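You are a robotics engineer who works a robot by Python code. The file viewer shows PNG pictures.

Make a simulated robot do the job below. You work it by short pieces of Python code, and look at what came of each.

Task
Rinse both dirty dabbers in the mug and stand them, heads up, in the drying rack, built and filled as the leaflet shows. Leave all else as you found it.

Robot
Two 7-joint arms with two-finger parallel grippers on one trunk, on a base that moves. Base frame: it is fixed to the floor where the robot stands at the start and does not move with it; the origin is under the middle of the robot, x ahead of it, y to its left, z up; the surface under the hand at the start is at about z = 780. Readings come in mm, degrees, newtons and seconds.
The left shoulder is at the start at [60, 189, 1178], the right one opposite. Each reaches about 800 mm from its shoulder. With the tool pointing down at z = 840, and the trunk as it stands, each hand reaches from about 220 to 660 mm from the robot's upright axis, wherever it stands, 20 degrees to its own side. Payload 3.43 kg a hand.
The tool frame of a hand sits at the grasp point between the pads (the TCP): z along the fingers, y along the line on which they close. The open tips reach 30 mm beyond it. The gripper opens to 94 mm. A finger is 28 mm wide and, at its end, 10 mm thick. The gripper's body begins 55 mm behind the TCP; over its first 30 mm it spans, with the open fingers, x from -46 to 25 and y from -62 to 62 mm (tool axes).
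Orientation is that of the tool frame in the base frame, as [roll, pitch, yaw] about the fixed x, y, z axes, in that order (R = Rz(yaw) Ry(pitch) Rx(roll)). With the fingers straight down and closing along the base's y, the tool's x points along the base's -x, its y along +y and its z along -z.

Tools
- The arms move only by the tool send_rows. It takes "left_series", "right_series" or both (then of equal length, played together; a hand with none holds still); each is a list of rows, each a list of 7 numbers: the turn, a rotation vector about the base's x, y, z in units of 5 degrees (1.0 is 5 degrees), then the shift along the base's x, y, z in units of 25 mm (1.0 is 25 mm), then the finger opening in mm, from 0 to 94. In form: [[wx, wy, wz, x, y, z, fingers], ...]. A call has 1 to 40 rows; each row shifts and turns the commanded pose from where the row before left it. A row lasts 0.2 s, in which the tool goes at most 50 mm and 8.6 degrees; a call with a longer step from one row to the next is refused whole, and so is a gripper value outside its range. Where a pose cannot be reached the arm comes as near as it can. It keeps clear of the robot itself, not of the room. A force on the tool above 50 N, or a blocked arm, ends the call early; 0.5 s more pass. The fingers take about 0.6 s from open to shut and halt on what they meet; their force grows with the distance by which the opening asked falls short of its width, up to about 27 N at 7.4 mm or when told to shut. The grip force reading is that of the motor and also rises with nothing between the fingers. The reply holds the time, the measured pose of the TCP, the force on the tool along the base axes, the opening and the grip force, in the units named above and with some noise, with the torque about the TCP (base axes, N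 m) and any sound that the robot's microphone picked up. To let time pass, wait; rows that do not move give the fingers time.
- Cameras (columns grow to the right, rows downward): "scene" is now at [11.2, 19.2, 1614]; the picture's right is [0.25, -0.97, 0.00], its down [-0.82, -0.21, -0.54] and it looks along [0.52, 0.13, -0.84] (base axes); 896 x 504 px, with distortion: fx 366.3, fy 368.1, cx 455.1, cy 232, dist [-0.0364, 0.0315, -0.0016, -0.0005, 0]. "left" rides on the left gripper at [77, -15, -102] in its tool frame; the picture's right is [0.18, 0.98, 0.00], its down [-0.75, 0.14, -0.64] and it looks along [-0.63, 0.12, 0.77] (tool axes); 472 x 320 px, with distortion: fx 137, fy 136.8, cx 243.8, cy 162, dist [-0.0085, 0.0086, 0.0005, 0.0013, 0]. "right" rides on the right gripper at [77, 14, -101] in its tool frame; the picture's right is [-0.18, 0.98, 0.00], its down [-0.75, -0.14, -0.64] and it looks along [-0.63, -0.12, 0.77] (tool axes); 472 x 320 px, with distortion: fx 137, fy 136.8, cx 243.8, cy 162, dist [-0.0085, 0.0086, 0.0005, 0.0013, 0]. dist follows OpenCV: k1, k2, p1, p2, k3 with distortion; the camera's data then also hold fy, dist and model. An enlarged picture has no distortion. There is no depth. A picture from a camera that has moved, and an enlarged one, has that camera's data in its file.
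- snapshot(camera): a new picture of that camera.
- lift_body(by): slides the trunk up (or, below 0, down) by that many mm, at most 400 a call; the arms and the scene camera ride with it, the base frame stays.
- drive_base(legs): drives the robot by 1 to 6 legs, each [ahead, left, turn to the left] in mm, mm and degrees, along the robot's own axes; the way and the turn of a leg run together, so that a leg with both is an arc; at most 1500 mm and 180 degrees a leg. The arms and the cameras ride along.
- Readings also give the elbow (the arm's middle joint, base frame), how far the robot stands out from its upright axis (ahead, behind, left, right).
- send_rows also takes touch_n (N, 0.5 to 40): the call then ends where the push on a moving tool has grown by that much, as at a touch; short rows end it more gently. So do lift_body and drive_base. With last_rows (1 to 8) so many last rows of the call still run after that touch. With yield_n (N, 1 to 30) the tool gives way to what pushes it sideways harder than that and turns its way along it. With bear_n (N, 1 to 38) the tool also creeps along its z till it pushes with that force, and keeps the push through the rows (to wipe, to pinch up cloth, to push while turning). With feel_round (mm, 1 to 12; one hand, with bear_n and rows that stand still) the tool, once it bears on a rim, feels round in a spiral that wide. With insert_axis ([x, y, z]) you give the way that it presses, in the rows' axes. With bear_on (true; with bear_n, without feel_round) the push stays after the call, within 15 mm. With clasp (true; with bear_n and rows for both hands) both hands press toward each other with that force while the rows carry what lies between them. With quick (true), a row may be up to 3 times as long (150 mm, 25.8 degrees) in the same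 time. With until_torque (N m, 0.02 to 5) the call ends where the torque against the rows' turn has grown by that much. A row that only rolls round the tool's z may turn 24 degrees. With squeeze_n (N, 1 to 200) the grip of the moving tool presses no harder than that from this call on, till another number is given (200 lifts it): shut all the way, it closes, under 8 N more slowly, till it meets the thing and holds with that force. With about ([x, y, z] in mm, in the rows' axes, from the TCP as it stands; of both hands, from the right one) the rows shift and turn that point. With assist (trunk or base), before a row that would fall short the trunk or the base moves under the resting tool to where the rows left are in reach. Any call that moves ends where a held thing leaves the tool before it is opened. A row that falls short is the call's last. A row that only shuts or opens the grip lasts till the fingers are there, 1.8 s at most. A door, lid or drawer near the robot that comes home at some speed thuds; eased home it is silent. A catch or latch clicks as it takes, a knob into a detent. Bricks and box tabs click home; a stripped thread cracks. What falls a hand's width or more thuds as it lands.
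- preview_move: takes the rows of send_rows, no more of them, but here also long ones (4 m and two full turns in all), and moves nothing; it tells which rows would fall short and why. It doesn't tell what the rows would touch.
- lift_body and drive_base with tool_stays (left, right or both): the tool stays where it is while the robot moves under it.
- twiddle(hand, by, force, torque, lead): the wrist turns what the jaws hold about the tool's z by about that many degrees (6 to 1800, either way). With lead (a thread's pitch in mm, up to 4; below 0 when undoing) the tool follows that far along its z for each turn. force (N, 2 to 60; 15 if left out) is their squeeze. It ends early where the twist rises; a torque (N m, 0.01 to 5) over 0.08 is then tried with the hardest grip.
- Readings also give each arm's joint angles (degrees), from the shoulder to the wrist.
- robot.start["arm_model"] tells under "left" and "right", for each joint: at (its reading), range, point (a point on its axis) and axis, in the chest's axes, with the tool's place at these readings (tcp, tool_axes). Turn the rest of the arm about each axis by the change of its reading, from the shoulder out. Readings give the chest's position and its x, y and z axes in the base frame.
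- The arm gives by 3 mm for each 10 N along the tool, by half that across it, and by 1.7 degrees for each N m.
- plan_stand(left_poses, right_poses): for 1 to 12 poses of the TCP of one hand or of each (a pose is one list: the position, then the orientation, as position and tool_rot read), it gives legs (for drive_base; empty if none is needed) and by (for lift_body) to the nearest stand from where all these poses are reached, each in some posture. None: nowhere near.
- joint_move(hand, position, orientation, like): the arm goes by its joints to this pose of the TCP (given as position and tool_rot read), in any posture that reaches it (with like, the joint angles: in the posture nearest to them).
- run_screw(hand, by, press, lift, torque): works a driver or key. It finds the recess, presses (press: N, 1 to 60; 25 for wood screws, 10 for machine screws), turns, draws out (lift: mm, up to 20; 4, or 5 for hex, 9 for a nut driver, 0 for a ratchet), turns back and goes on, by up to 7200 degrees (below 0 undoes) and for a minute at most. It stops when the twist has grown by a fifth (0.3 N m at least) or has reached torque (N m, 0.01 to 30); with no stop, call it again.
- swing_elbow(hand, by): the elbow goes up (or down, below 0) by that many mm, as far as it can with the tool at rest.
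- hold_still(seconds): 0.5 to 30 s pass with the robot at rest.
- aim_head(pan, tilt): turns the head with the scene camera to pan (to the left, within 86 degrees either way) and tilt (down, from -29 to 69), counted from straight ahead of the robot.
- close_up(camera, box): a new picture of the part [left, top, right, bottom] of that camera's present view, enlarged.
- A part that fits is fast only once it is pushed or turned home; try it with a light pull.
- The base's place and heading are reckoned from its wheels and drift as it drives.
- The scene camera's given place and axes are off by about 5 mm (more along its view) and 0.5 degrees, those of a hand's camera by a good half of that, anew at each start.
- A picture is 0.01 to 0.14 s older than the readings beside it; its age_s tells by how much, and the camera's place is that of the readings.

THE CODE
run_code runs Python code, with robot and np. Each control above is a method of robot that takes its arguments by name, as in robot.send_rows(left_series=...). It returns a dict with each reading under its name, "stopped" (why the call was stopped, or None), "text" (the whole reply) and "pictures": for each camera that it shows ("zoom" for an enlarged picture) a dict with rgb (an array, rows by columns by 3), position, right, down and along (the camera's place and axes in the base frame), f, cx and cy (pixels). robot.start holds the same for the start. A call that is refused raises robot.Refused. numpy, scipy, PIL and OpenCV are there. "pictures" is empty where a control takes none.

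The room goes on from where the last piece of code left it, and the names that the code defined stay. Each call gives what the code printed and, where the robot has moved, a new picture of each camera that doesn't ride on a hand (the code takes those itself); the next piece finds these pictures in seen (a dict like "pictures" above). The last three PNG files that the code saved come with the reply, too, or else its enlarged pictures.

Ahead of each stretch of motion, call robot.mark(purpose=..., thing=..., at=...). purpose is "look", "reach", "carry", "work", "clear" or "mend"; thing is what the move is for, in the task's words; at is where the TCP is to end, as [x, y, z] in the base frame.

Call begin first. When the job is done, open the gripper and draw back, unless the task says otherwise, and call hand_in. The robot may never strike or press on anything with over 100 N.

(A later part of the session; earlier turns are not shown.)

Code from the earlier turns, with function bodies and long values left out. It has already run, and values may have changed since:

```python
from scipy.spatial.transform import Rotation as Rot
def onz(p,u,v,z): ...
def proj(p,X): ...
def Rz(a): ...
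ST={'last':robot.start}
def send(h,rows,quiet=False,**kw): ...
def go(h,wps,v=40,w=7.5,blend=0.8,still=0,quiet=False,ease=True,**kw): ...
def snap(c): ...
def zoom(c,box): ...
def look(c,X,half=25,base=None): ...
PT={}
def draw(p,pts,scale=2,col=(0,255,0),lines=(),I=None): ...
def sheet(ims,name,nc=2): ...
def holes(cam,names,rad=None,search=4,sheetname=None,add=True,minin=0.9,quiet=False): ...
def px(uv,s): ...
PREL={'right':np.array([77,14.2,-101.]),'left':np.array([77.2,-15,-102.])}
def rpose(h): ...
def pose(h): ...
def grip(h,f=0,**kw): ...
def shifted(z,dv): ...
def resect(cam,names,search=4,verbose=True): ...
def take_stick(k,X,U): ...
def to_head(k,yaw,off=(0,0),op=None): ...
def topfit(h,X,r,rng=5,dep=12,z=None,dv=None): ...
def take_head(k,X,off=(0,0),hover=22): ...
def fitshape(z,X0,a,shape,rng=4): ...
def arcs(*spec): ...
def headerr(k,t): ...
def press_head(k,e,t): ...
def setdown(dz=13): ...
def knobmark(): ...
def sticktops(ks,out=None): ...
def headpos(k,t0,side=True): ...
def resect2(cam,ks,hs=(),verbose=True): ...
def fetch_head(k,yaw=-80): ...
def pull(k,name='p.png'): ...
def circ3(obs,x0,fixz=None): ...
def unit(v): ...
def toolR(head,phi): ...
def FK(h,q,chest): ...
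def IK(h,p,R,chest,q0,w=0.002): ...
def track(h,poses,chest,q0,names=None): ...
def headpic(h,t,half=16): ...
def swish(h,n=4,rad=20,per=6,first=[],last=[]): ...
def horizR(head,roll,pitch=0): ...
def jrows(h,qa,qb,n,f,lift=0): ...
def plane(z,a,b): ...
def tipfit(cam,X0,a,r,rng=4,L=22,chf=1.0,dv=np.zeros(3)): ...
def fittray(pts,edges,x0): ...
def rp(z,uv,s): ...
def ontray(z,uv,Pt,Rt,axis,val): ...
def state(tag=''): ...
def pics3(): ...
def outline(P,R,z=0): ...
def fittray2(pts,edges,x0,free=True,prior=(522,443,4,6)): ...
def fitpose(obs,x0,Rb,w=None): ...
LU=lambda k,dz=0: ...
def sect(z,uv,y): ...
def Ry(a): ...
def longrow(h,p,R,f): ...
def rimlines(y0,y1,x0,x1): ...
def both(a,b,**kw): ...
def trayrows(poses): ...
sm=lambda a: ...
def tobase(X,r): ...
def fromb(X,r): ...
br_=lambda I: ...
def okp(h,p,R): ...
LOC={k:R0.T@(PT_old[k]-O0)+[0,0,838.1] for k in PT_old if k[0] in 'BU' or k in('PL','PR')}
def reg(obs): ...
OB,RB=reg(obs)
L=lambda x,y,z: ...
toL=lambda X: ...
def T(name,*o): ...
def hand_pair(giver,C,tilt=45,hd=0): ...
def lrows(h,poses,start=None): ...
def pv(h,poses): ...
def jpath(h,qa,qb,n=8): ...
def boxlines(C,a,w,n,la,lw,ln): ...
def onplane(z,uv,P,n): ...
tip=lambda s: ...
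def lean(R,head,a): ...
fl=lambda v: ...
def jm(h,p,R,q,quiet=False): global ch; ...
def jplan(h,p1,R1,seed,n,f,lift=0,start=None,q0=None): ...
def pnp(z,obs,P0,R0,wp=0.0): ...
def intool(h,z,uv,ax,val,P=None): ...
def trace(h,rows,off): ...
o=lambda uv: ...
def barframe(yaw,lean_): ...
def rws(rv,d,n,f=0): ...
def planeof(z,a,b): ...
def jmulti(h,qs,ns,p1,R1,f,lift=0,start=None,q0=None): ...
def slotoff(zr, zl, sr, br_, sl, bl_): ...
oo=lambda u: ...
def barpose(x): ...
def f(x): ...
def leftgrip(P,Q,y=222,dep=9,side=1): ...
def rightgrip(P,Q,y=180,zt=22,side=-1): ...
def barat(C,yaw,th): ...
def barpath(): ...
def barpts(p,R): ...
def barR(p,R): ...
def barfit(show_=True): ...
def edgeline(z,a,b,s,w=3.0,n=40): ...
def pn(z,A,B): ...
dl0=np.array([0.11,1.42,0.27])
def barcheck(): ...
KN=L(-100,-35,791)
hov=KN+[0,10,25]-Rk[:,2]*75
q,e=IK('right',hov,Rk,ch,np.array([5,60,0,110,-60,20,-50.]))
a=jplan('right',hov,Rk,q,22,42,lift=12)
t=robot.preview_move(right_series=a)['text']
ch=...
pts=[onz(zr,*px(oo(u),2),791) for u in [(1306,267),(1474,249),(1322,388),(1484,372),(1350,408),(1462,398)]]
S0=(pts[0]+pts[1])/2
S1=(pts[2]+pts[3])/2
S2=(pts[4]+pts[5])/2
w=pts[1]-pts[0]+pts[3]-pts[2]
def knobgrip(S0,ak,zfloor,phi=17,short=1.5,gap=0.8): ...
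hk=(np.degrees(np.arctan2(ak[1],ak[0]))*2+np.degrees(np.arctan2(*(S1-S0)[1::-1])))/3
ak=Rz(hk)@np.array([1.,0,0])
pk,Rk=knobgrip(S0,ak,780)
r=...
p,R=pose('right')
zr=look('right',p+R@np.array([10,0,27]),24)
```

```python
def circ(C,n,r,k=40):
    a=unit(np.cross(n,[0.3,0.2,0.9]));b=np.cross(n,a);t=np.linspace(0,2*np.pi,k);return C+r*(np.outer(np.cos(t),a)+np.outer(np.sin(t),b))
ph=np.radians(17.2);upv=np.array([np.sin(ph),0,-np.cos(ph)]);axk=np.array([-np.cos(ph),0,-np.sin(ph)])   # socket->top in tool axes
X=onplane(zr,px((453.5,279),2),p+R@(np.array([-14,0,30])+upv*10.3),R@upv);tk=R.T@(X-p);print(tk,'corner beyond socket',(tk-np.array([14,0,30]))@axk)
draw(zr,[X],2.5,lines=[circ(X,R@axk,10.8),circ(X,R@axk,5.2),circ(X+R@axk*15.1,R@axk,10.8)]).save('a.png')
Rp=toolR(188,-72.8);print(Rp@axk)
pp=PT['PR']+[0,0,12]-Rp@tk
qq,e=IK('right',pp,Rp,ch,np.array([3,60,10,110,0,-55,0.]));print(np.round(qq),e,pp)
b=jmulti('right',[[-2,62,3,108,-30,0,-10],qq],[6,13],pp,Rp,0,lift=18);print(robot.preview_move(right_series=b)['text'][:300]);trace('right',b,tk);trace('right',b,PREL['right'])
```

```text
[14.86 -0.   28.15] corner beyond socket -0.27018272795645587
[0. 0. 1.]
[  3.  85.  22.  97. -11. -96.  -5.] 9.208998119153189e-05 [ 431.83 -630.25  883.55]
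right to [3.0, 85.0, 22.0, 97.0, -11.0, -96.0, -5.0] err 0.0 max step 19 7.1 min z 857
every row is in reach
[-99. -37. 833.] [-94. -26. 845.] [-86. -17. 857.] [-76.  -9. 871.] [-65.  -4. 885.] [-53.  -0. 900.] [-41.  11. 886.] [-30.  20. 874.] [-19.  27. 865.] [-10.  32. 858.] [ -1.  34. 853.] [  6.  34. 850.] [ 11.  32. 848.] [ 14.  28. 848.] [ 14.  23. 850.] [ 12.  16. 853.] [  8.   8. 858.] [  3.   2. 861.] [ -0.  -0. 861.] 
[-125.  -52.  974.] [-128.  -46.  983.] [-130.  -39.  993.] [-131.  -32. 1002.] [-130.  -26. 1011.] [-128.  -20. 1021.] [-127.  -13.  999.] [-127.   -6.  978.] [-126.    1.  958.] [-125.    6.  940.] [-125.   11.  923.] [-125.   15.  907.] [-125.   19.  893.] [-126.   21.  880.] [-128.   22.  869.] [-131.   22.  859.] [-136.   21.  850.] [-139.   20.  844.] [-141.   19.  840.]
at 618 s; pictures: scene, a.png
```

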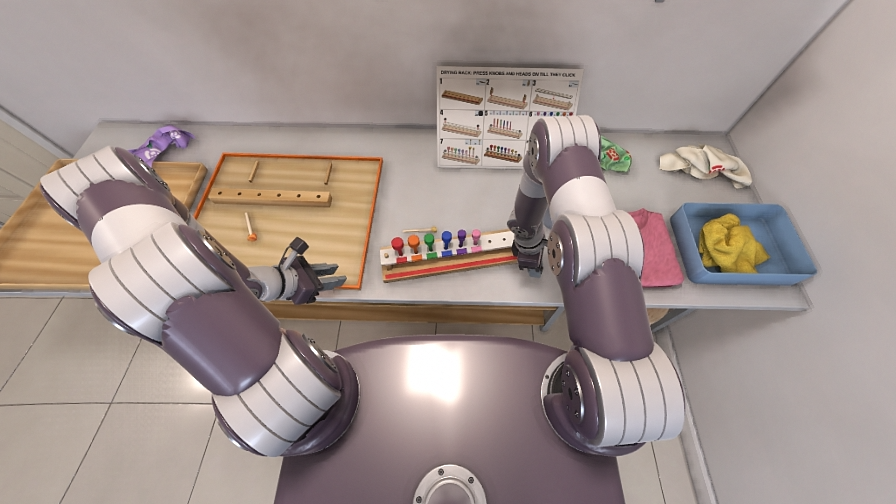

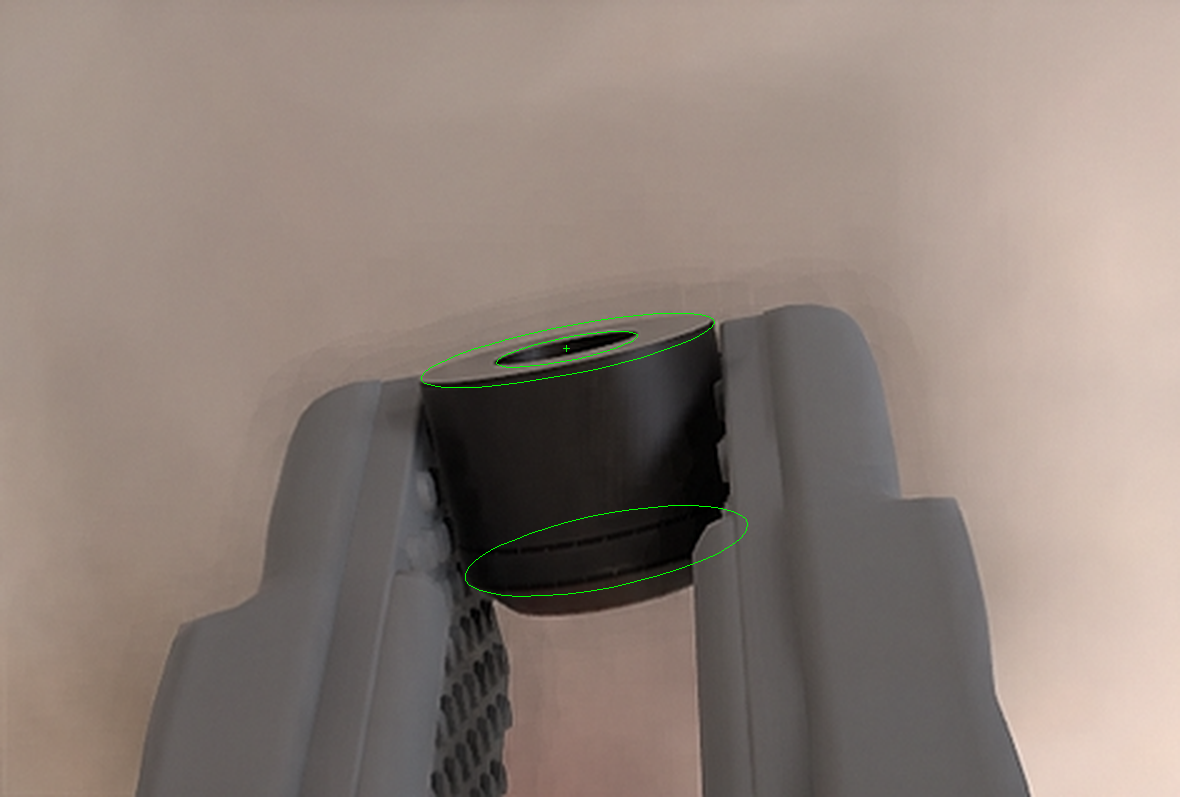

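```python
pp=PT['PR']+[0,0,10]-Rp@tk
b=jmulti('right',[[-2,64,3,106,-30,0,-10],qq],[6,13],pp+[-8,0,18],Rp,0,lift=14)+rws([0,0,0],[6,0,-11],1)+rws([0,0,0],[2,0,-7],1)+rws([0,0,0],[0,0,0],1)
t=robot.preview_move(right_series=b)['text'];print(t[:300]);trace('right',b,tk)
if 'every row' in t:
    robot.mark(purpose='mend',thing='right knob',at=fl(pp-[0,0,21]))
    r=send('right',b);ch=np.array(r['chest position'])
    br=snap('right');zr=look('right',PT['PR']+[0,0,5],24,br);zs=look('scene',PT['PR']+[0,0,5],40)
    sheet([draw(br,[],2),draw(zr,[PT['PR']],2)],'a.png');draw(zs,[PT['PR']],1.5).save('b.png')
```

```text
right to [3.0, 82.0, 23.0, 101.0, -11.0, -98.0, -5.0] err 0.0 max step 18 7.1 min z 855
every row is in reach
[-99. -37. 832.] [-93. -26. 841.] [-85. -17. 851.] [-74. -10. 861.] [-62.  -4. 873.] [-49.  -1. 886.] [-40.  11. 873.] [-30.  20. 863.] [-21.  28. 856.] [-13.  33. 851.] [ -5.  36. 848.] [  0.  36. 847.] [  5.  34. 848.] [  7.  30. 851.] [  7.  25. 856.] [  5.  18. 862.] [ -0.  10. 870.] [ -5.   4. 876.] [ -8.   1. 877.] [ -2.  -0. 866.] [ -0.  -0. 859.] [ -0.  -0. 859.] 
t 622.7 stopped: None
  right [431.1, -633.6, 879.6] [-179.4, 72.7, -171.3] F [1.1, -0.2, 0.3] T [-0.05, -0.01, 0.03] w 20.7 g 27.1 J [5.1, 74.6, 42.7, 82.5, -11.8, -92.2, -4.3]
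  > right joints allow a turn about the tool's z of: [170.0, -170.0]
at 623 s; pictures: scene, a.png, b.png
```

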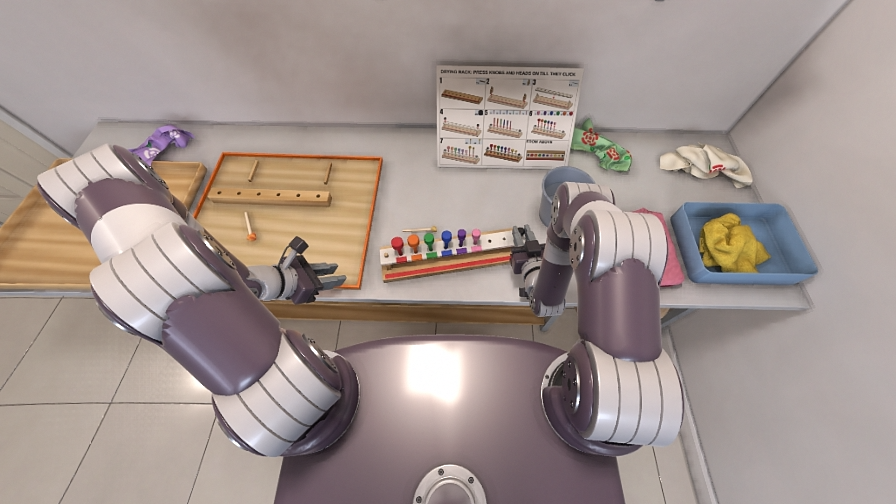

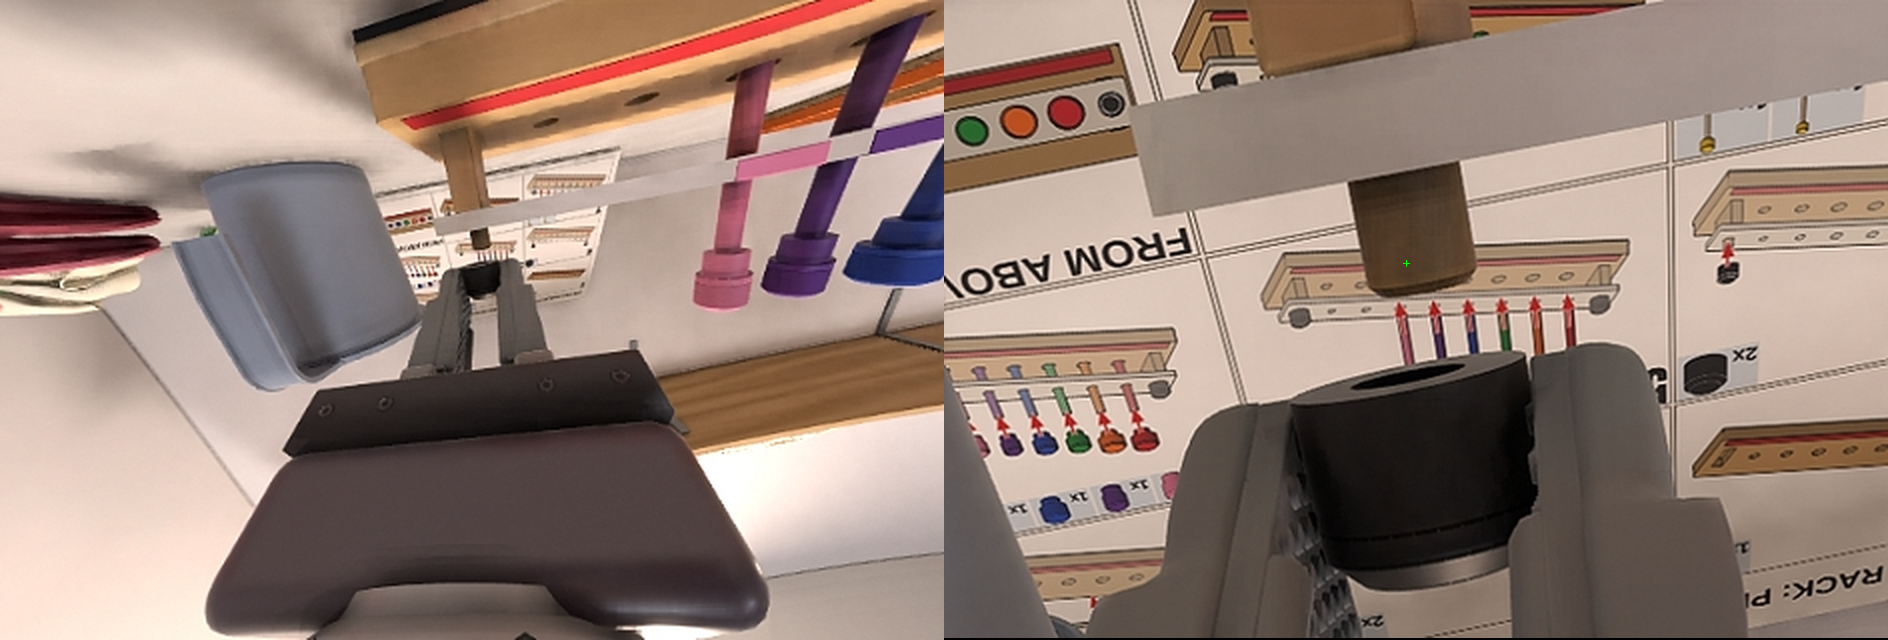

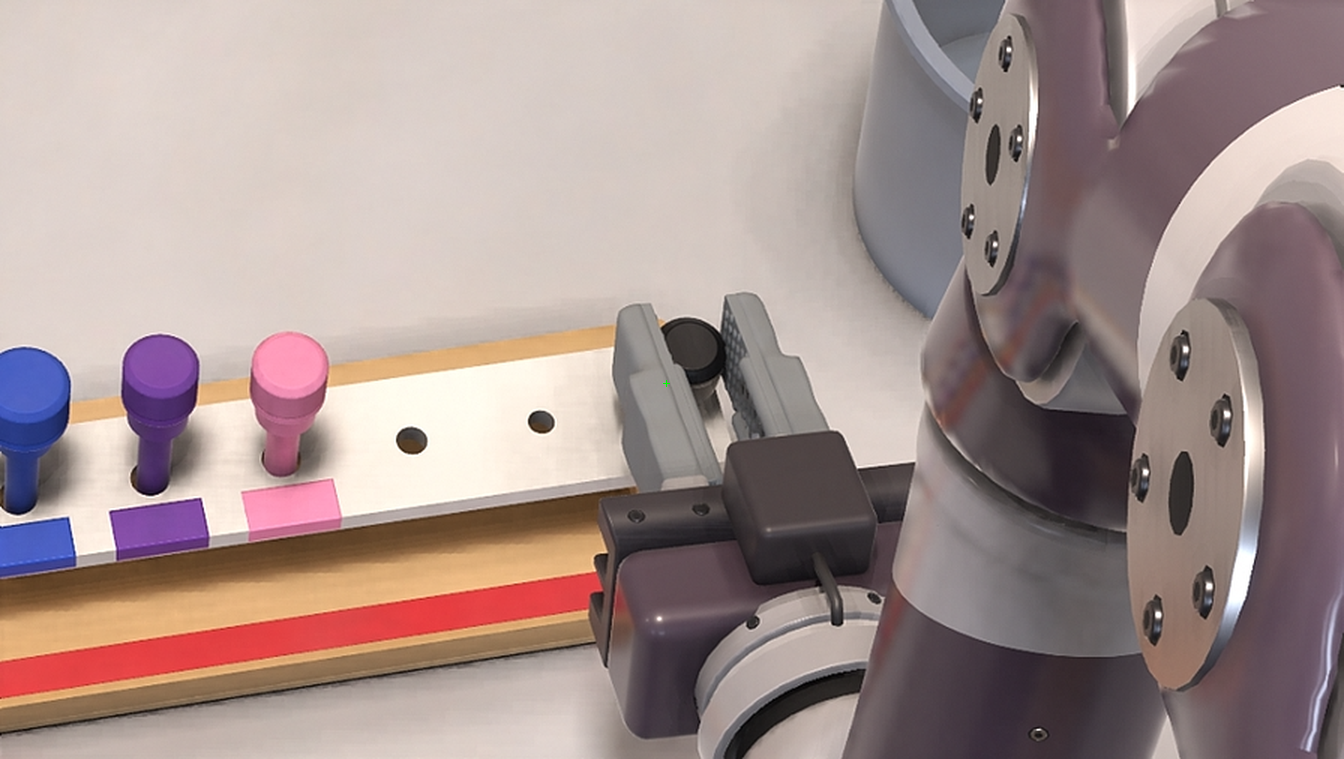

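```python
o_=holes('scene',['U7','U8'],add=False)
p,R=pose('right');nx=RB[:,0]
Pg=onplane(zr,px(oo((1423,283)),2),PT['PR'],nx);Kb=onplane(zr,px(oo((1408,377)),2),PT['PR'],nx);print(toL(Pg),toL(Kb),'knob-peg',RB.T@(Kb-Pg))
wpeg=np.linalg.norm(onplane(zr,px(oo((1348,181)),2),PT['PR'],nx)-onplane(zr,px(oo((1459,163)),2),PT['PR'],nx));wk=np.linalg.norm(onplane(zr,px(oo((1290,404)),2),PT['PR'],nx)-onplane(zr,px(oo((1526,356)),2),PT['PR'],nx));print(wpeg,wk)
h=(Kb-Pg)[2]
print('scene top',toL(onz(zs,*px((692,348),1.5),849+h+18.5)),'arm',toL(p+R@tk),toL(rpose('right')[0]+rpose('right')[1]@tk))
I=draw(zs,[],3,lines=[circ(L(0,-2.5,849+h+18.5),np.array([0,0,1.]),7.6),circ(L(0,-2.5,849+h+15.1),np.array([0,0,1.]),10.8)]).crop((1180,520,1600,900)).resize((1050,950));I.save('a.png')
print(np.degrees(Rot.from_matrix(rpose('right')[1]@Rp.T).as_rotvec()))
```

```text
scene U7 [ 439.67 -550.81  838.1 ] d [-1.29 -2.53  0.  ] r 4.70
  scene U8 [ 446.73 -590.19  838.1 ] d [-1.48 -2.46  0.  ] r 4.02
[ -0.19   0.62 850.96] [ -0.19  -2.29 858.9 ] knob-peg [-0.   -2.91  7.94]
9.858951708244671 22.240777790435427
scene top [ -3.5   -3.01 875.44] arm [ -1.41  -2.15 858.81] [ -1.55  -3.65 857.05]
[-0.19  0.07  0.13]
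at 623 s; pictures: a.png
```

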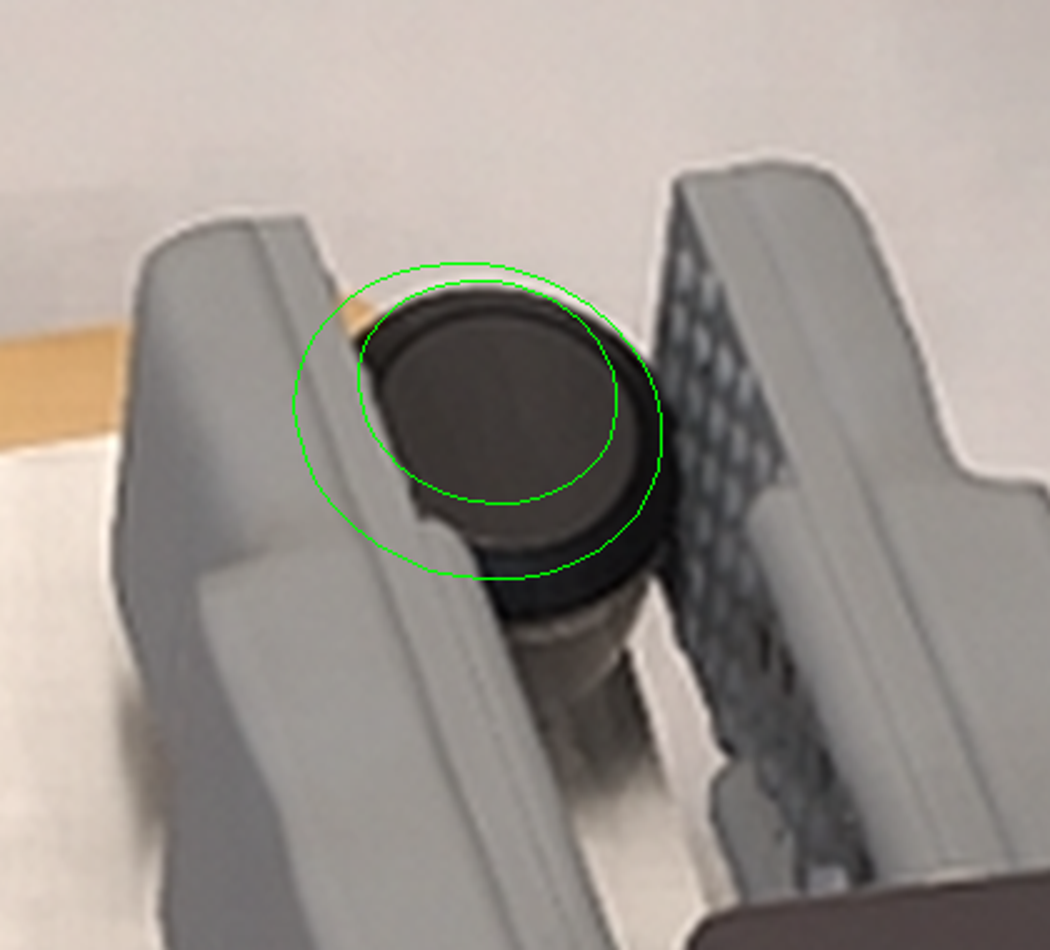

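```python
for k in o_: PT[k]=o_[k];LOC[k]=toL(o_[k])
PT['PR']=L(-0.8,-0.7,849);LOC['PR']=toL(PT['PR'])
r=send('right',rws([0.19,0,0],RB@np.array([2.6,2.4,-3]),1)+rws([0,0,0],[0,0,-2.5],1)+rws([0,0,0],[0,0,0],1))
zr=look('right',PT['PR']+[0,0,5],22);zs=look('scene',PT['PR']+[0,0,5],40)
uv=proj(zs,PT['PR']+[0,0,20])*3
I=draw(zs,[],3,lines=[circ(PT['PR']+[0,0,2.4+18.5],np.array([0,0,1.]),7.9),circ(PT['PR']+[0,0,2.4+15.1],np.array([0,0,1.]),10.8)]).crop((uv[0]-200,uv[1]-140,uv[0]+200,uv[1]+140)).resize((944,640))
sheet([draw(zr,[],2),I],'a.png')
```

```text
t 623.4 stopped: None
  right [435.2, -630.7, 876.5] [178.9, 72.7, -173.4] F [-0.4, -0.5, -0.6] T [0.05, 0.0, 0.01] w 20.7 g 27.2 J [4.0, 75.7, 42.3, 81.4, -10.5, -91.8, -3.3]
  > right joints allow a turn about the tool's z of: [170.0, -170.0]
at 623 s; pictures: scene, a.png
```

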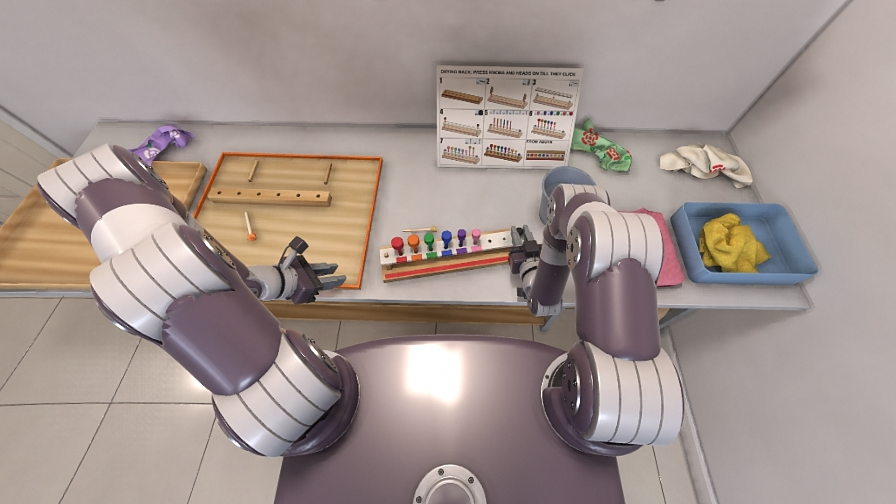

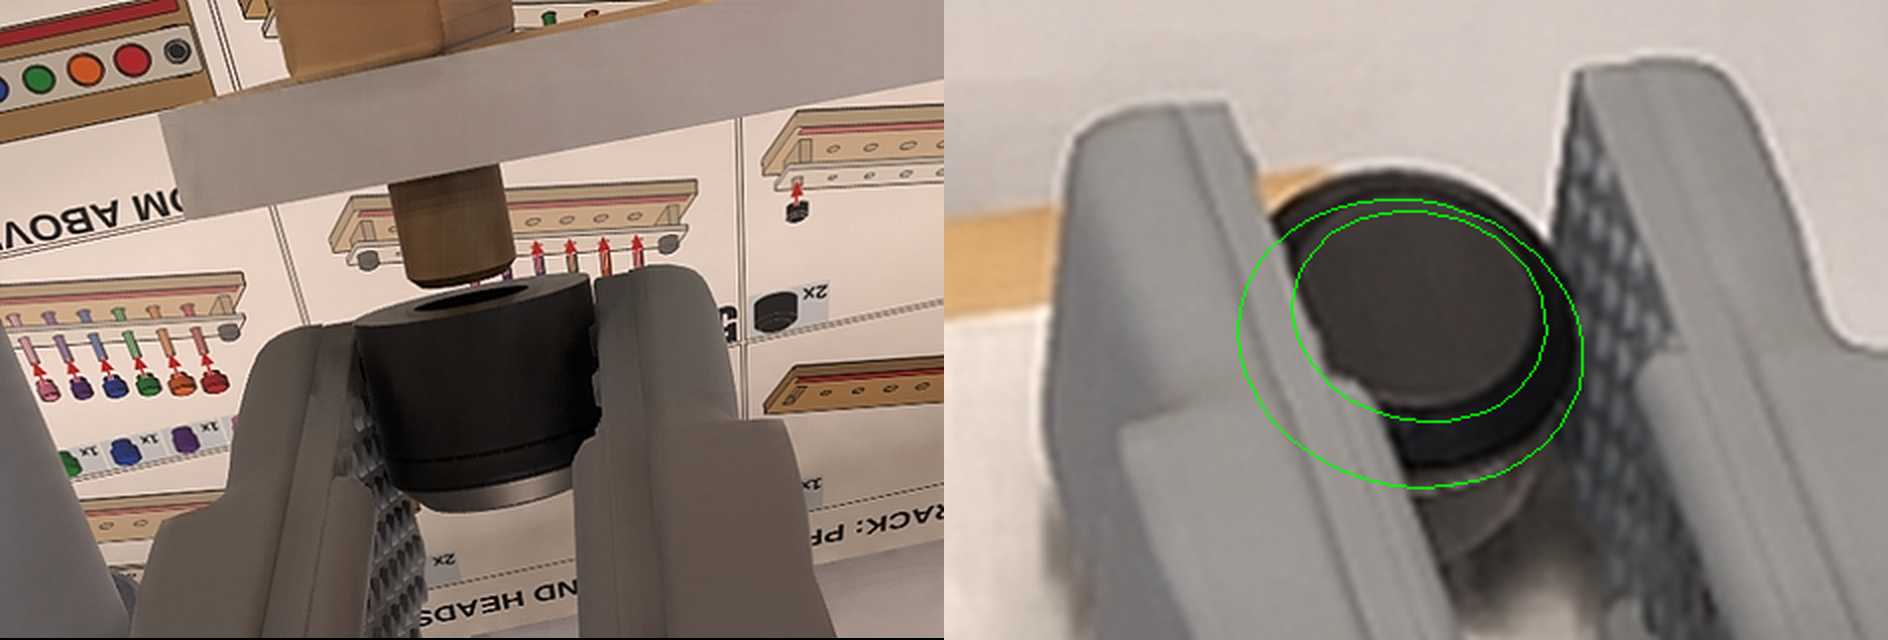

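```python
def knobview(Pg,hh,name='a.png',cam='right'):
    zr=look(cam,Pg+[0,0,3],22);zs=look('scene',Pg+[0,0,5],40);uv=proj(zs,Pg+[0,0,18+hh])*3
    I=draw(zs,[],3,lines=[circ(Pg+[0,0,hh+18.5],np.array([0,0,1.]),7.9),circ(Pg+[0,0,hh+15.1],np.array([0,0,1.]),10.8)]).crop((uv[0]-200,uv[1]-140,uv[0]+200,uv[1]+140)).resize((944,640))
    sheet([draw(zr,[],2),I],name)
z0=rpose('right')[0][2]
r=send('right',rws([-0.3,0,0],RB@np.array([-1.3,-0.3,-0.5]),1)+rws([0,0,0],[0,0,0],1)+rws([0,0,0],[0,0,-9],4),touch_n=4)
dz=z0-rpose('right')[0][2];print(dz);knobview(PT['PR'],2.2-dz)
```

```text
t 624.9 stopped: None
  right [429.3, -630.7, 864.2] [-179.5, 72.8, -171.9] F [0.0, -0.2, -0.2] T [-0.01, -0.04, 0.0] w 20.7 g 26.8 J [4.1, 77.9, 42.2, 79.5, -10.4, -92.2, -3.8]
  > right joints allow a turn about the tool's z of: [170.0, -170.0]
12.299999999999955
at 625 s; pictures: scene, a.png
```

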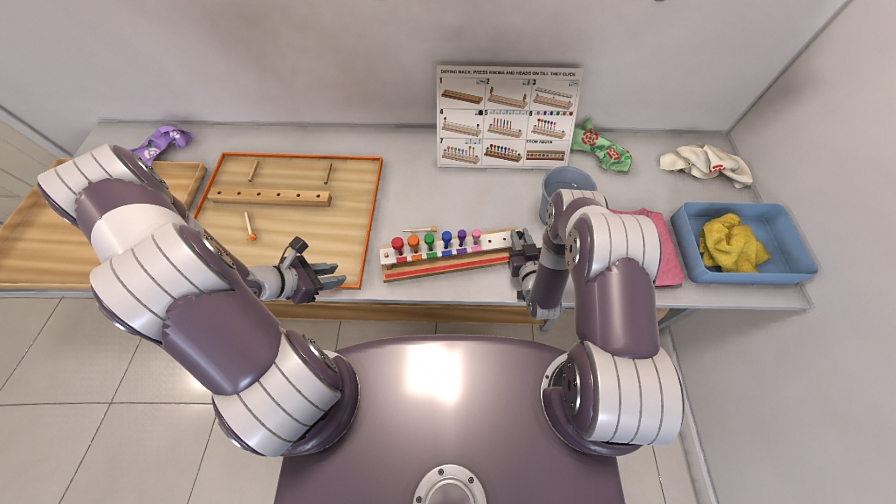

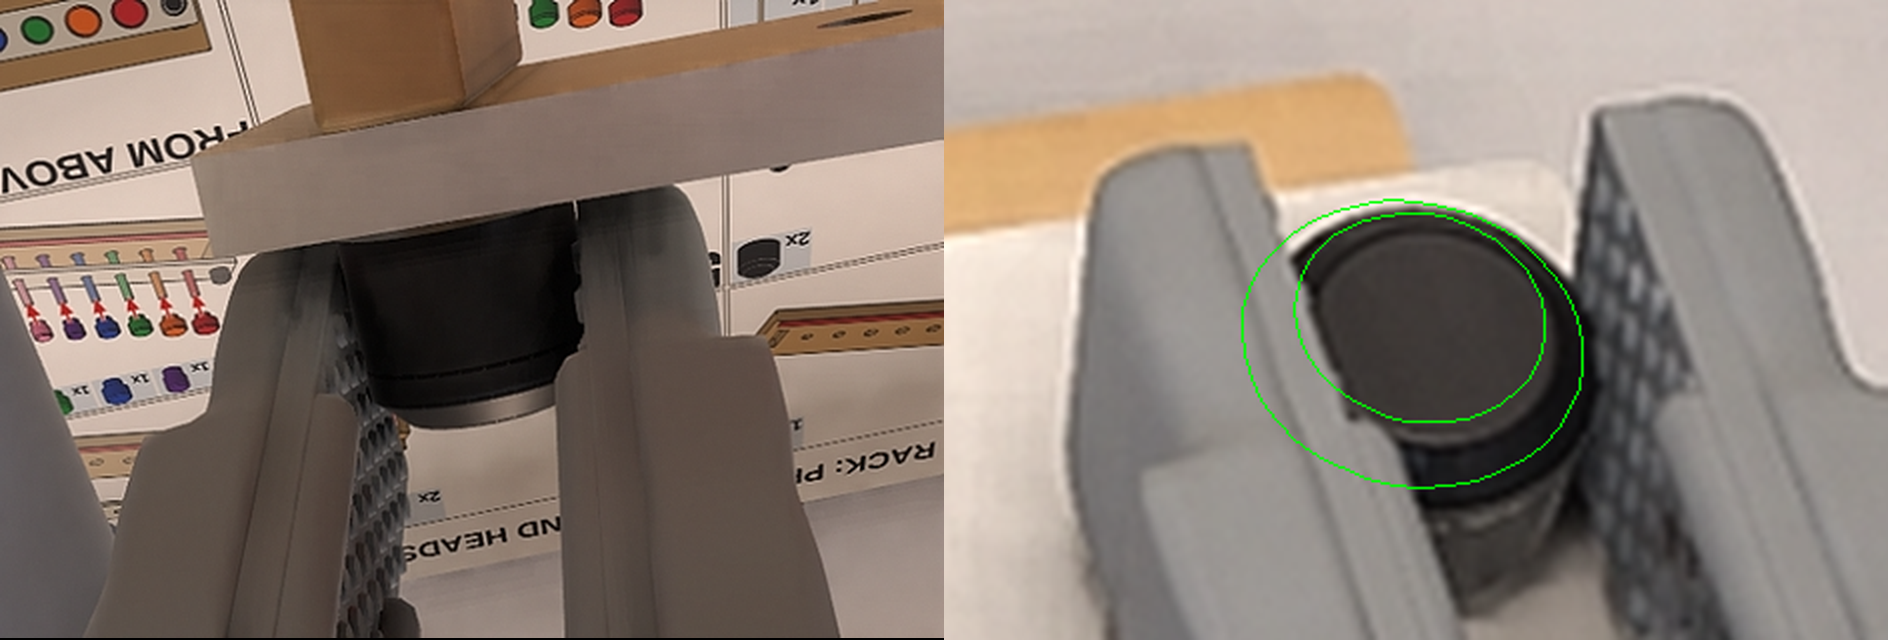

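```python
r=send('right',rws([0,0,0],RB@np.array([0.6,0,-7]),5),touch_n=20)
print(r['text'].split('\n')[-3:]);knobview(PT['PR'],-10.9)
```

```text
t 626.5 stopped: None
  right [432.2, -629.6, 861.9] [-178.8, 73.5, -171.4] F [-0.6, -1.8, 13.5] T [0.01, -0.24, -0.04] w 20.7 g 27.2 J [3.6, 79.3, 41.7, 77.8, -9.8, -92.1, -3.6]
  > right joints allow a turn about the tool's z of: [170.0, -170.0]
  > heard: snap
['chest axes: [[0.9999, 0.0128, 0.0001], [-0.0128, 0.9999, -0.001], [-0.0001, 0.001, 1.0]]', 'head pan, tilt: [0.0, 60.0]', 'heard: snap']
at 627 s; pictures: scene, a.png
```

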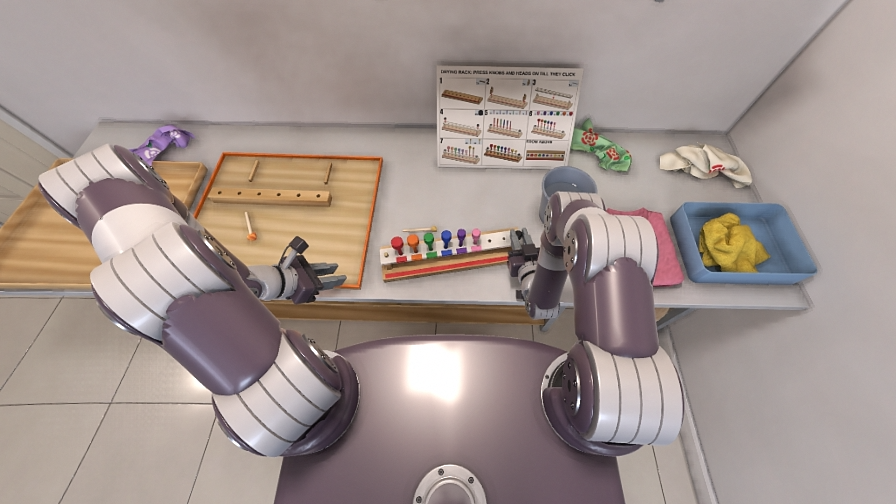

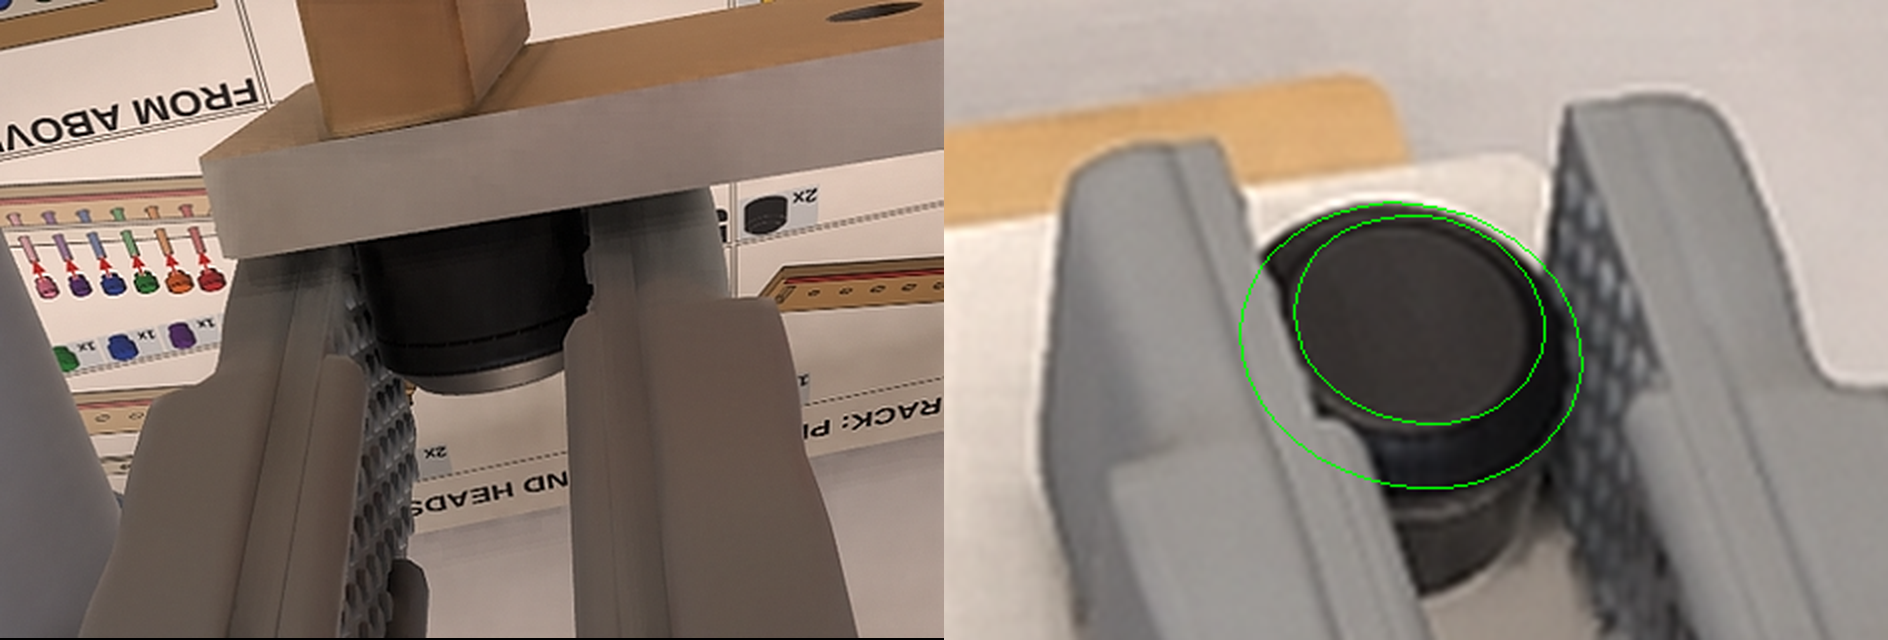

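```python
r=send('right',rws([0,0,0],[0,-0.5,8],3)+rws([0,0,0],[0,0,0],2));print(r['right_mean force'])
zr=look('right',L(0,0,825),42);draw(zr,[],2).save('a.png')
```

```text
t 627.7 stopped: None
  right [431.6, -630.2, 866.5] [-179.5, 72.7, -172.1] F [-0.4, 1.2, -1.2] T [0.04, 0.01, 0.01] w 20.7 g 27.1 J [3.9, 77.5, 42.2, 79.5, -10.2, -91.8, -3.6]
  > right joints allow a turn about the tool's z of: [170.0, -170.0]
[0.8, 1.21, -1.72]
at 628 s; pictures: scene, a.png
```

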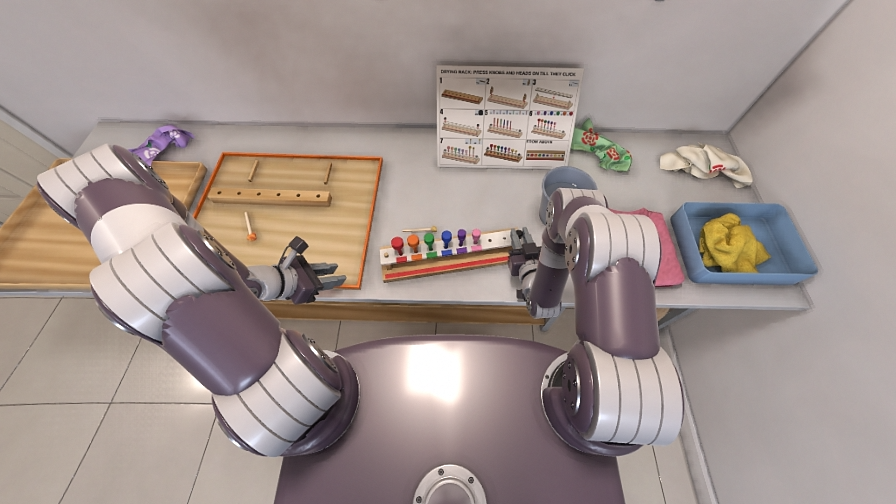

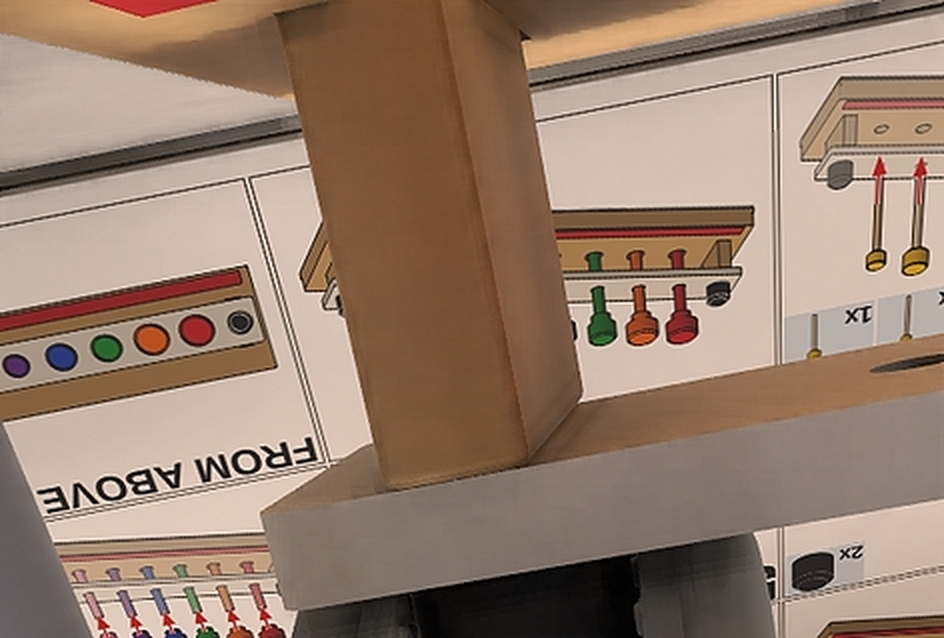

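```python
r=send('right',rws([0,0,0],[0,0,-7],4),touch_n=5)
p,R=pose('right')
robot.mark(purpose='clear',thing='right knob',at=fl(p-R[:,2]*45+[0,0,45]))
r=send('right',[[0,0,0,0,0,0.02,34.]]+rws([0,0,0],[-12,-2,14],1,36)+rws([0,0,0],[-30,-4,40],2,36));ch=np.array(r['chest position'])
zs=zoom('scene',[365,205,545,306]);draw(zs,[],1.8).save('a.png')
bl=snap('left');br=snap('right');sheet([draw(bl,[],2),draw(br,[],2)],'b.png')
```

```text
t 629.2 stopped: stopped in row 4 (right hand): the force on the tool changed by as much as was asked; the commanded pose now lies on the row's line, as far along as the tool got
  right [430.8, -629.9, 863.2] [-179.3, 72.7, -171.8] F [1.4, 1.2, -0.9] T [0.06, -0.06, 0.01] w 20.7 g 27.0 J [3.9, 78.4, 42.0, 78.7, -10.2, -91.6, -3.6]
  > right joints allow a turn about the tool's z of: [170.0, -170.0]
  > stopped in row 4 (right hand): the force on the tool changed by as much as was asked; the commanded pose now lies on the row's line, as far along as the tool got
t 630.9 stopped: None
  right [390.5, -638.1, 915.6] [179.8, 73.0, -172.5] F [0.4, -0.6, 0.3] T [0.02, -0.01, -0.02] w 35.8 g 0.0 J [7.4, 66.6, 49.3, 92.0, -13.9, -100.2, -6.6]
  > right joints allow a turn about the tool's z of: [180.0, -160.0]
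at 631 s; pictures: scene, a.png, b.png
```

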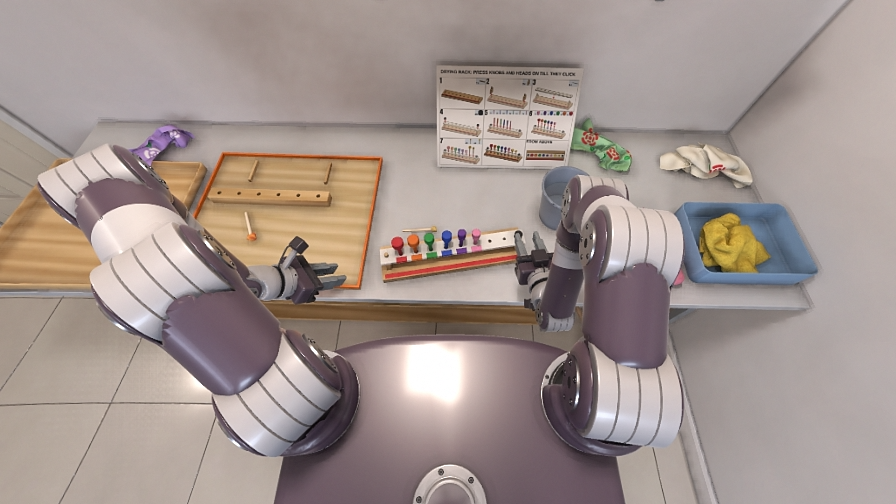

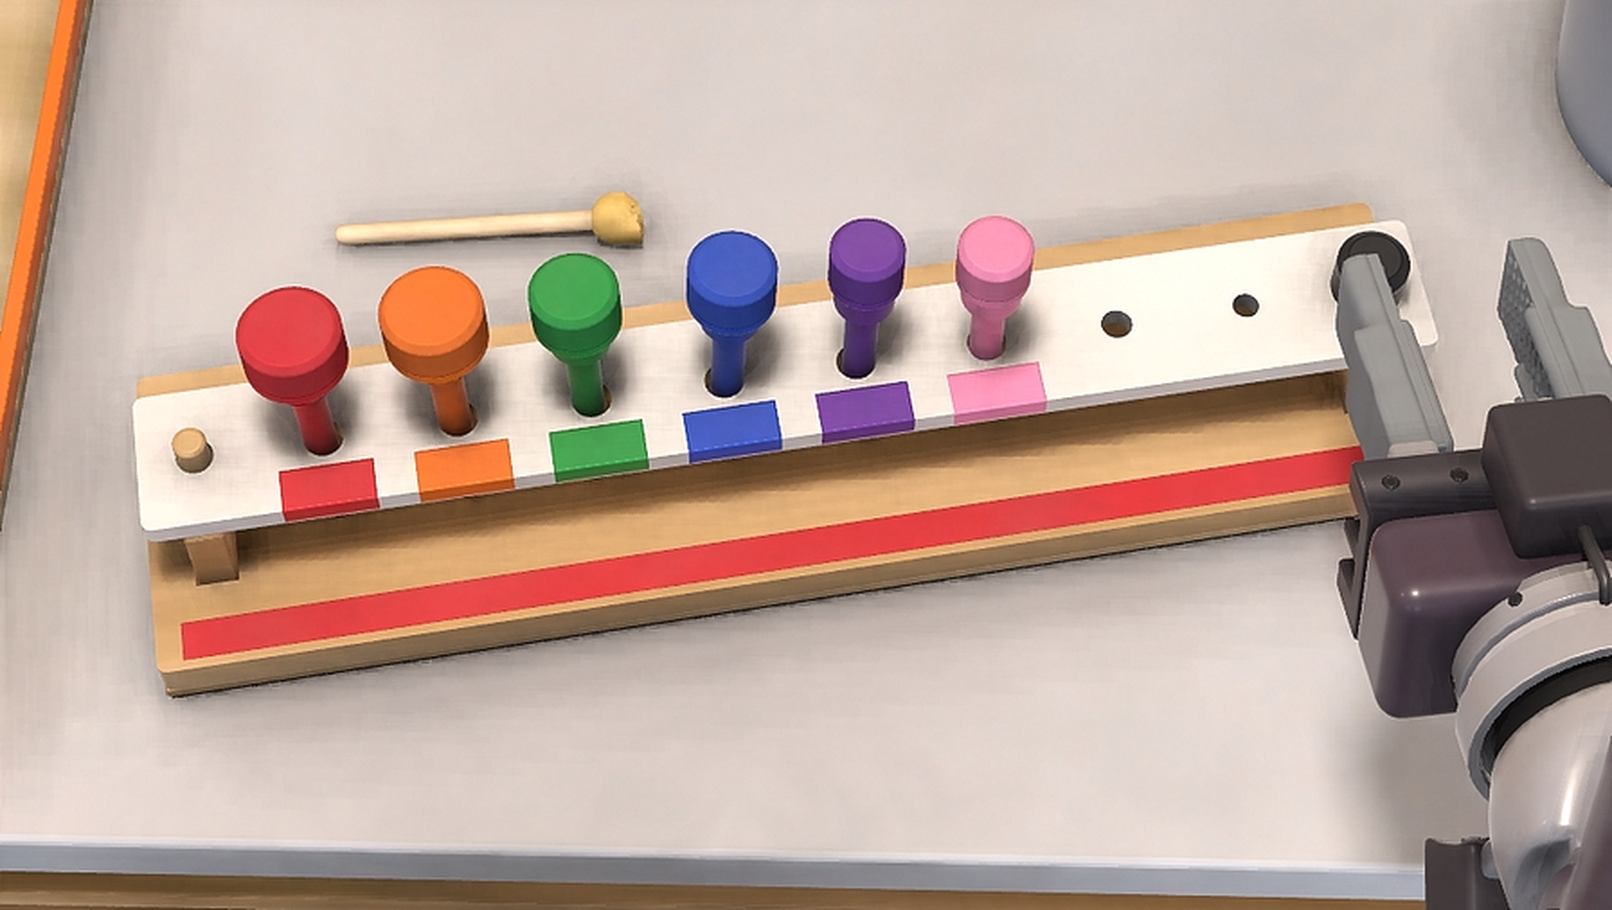

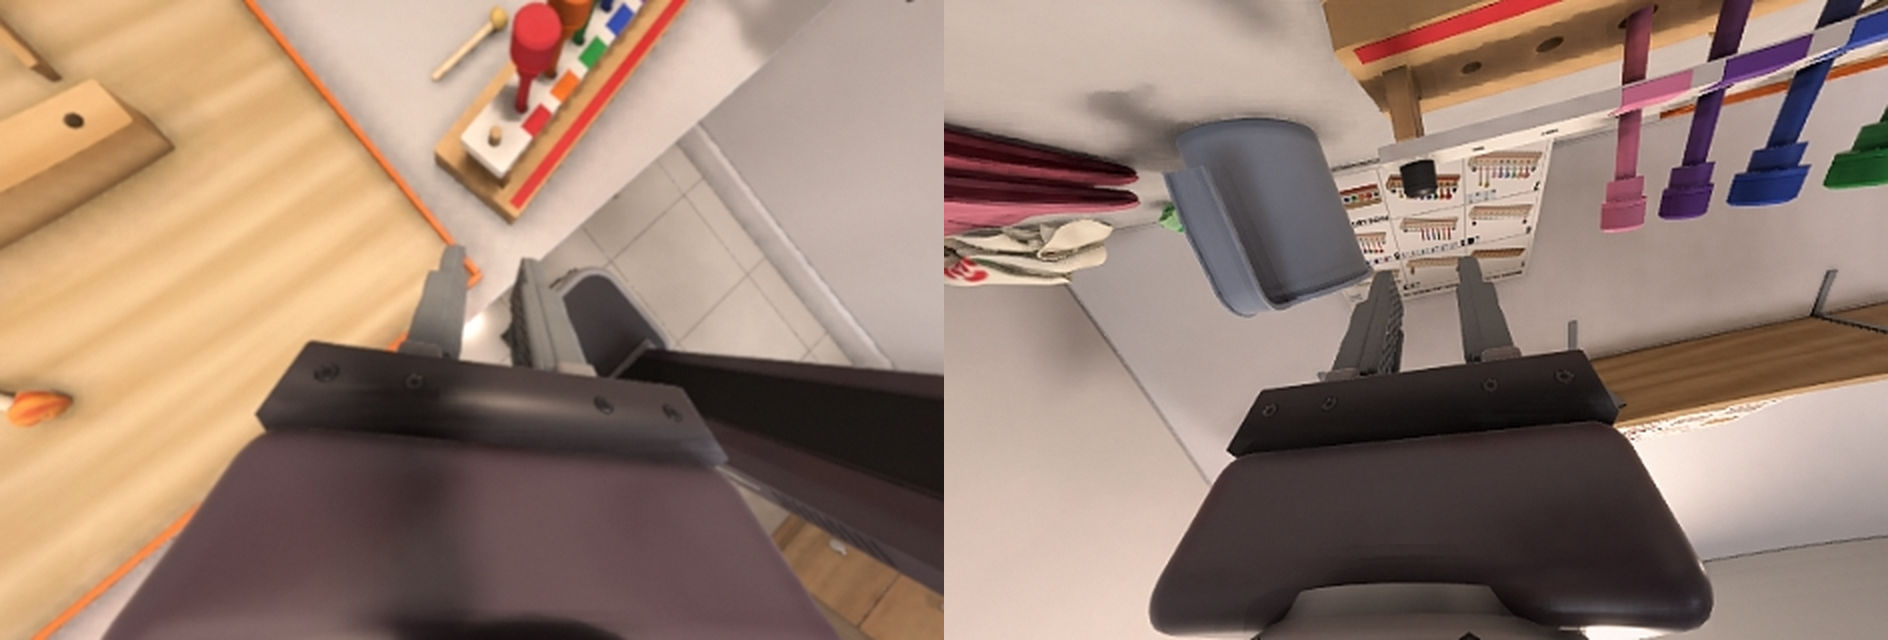

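```python
ds=resect('scene',['U7','U8'])
Xr,q_,I=topfit('scene',L(0,318,897),14.2,rng=5,dep=10);z1=ST['topz']
Xl,q2,I2=topfit('left',L(0,318,897),14.2,rng=5,dep=10,dv=dl0);z2=ST['topz']
print(toL(Xr),q_,toL(Xl),q2)
zs=look('scene',L(0,318,897),25);zl=shifted(look('left',L(0,318,897),25),dl0)
sheet([draw(zs,[L(0,318,897)],1.05),draw(zl,[L(0,318,897)],2)],'a.png')
r=ST['last'];rb=r
for hd,ph_ in [(-138,45),(-120,45),(-100,45),(-138,35),(-160,45)]:
  for tipR in [(-41,82,207)]:
    R_=toolR(hd+0.7,ph_);P_=fromb(tipR,r)-R_[:,2]*125
    t=robot.preview_move(left_series=lrows('left',[(P_,R_)]))['text'];print(hd,ph_,tipR,np.round(tobase(P_,r)),t[t.find('degrees;'):][:140])
```

```text
resect scene ['U7', 'U8'] [0.01, 0.12, -0.01, 0.0, -0.0, 0.0] maxres 0.1
[  4.46 319.48 897.  ] 0.5135135135135135 [  3.91 319.87 897.  ] 0.5405405405405406
-138 45 (-41, 82, 207) [ 25. 141. 295.] degrees; the last pose is in reach with the trunk moved by -350.0 mm; with assist the robot looks for a place from which the rows are in rea
-120 45 (-41, 82, 207) [  3. 159. 295.] degrees; the last pose is in reach with the trunk moved by -300.0 mm; with assist the robot looks for a place from which the rows are in rea
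-100 45 (-41, 82, 207) [-26. 169. 295.] degrees; the last pose is in reach with the trunk moved by -350.0 mm; with assist the robot looks for a place from which the rows are in rea
-138 35 (-41, 82, 207) [ 12. 130. 309.] degrees; the last pose is in reach with the trunk moved by -350.0 mm; with assist the robot looks for a place from which the rows are in rea
-160 45 (-41, 82, 207) [ 42. 112. 295.] degrees; the last pose is in reach with the trunk moved by -350.0 mm; with assist the robot looks for a place from which the rows are in rea
at 631 s; pictures: scene, a.png
```

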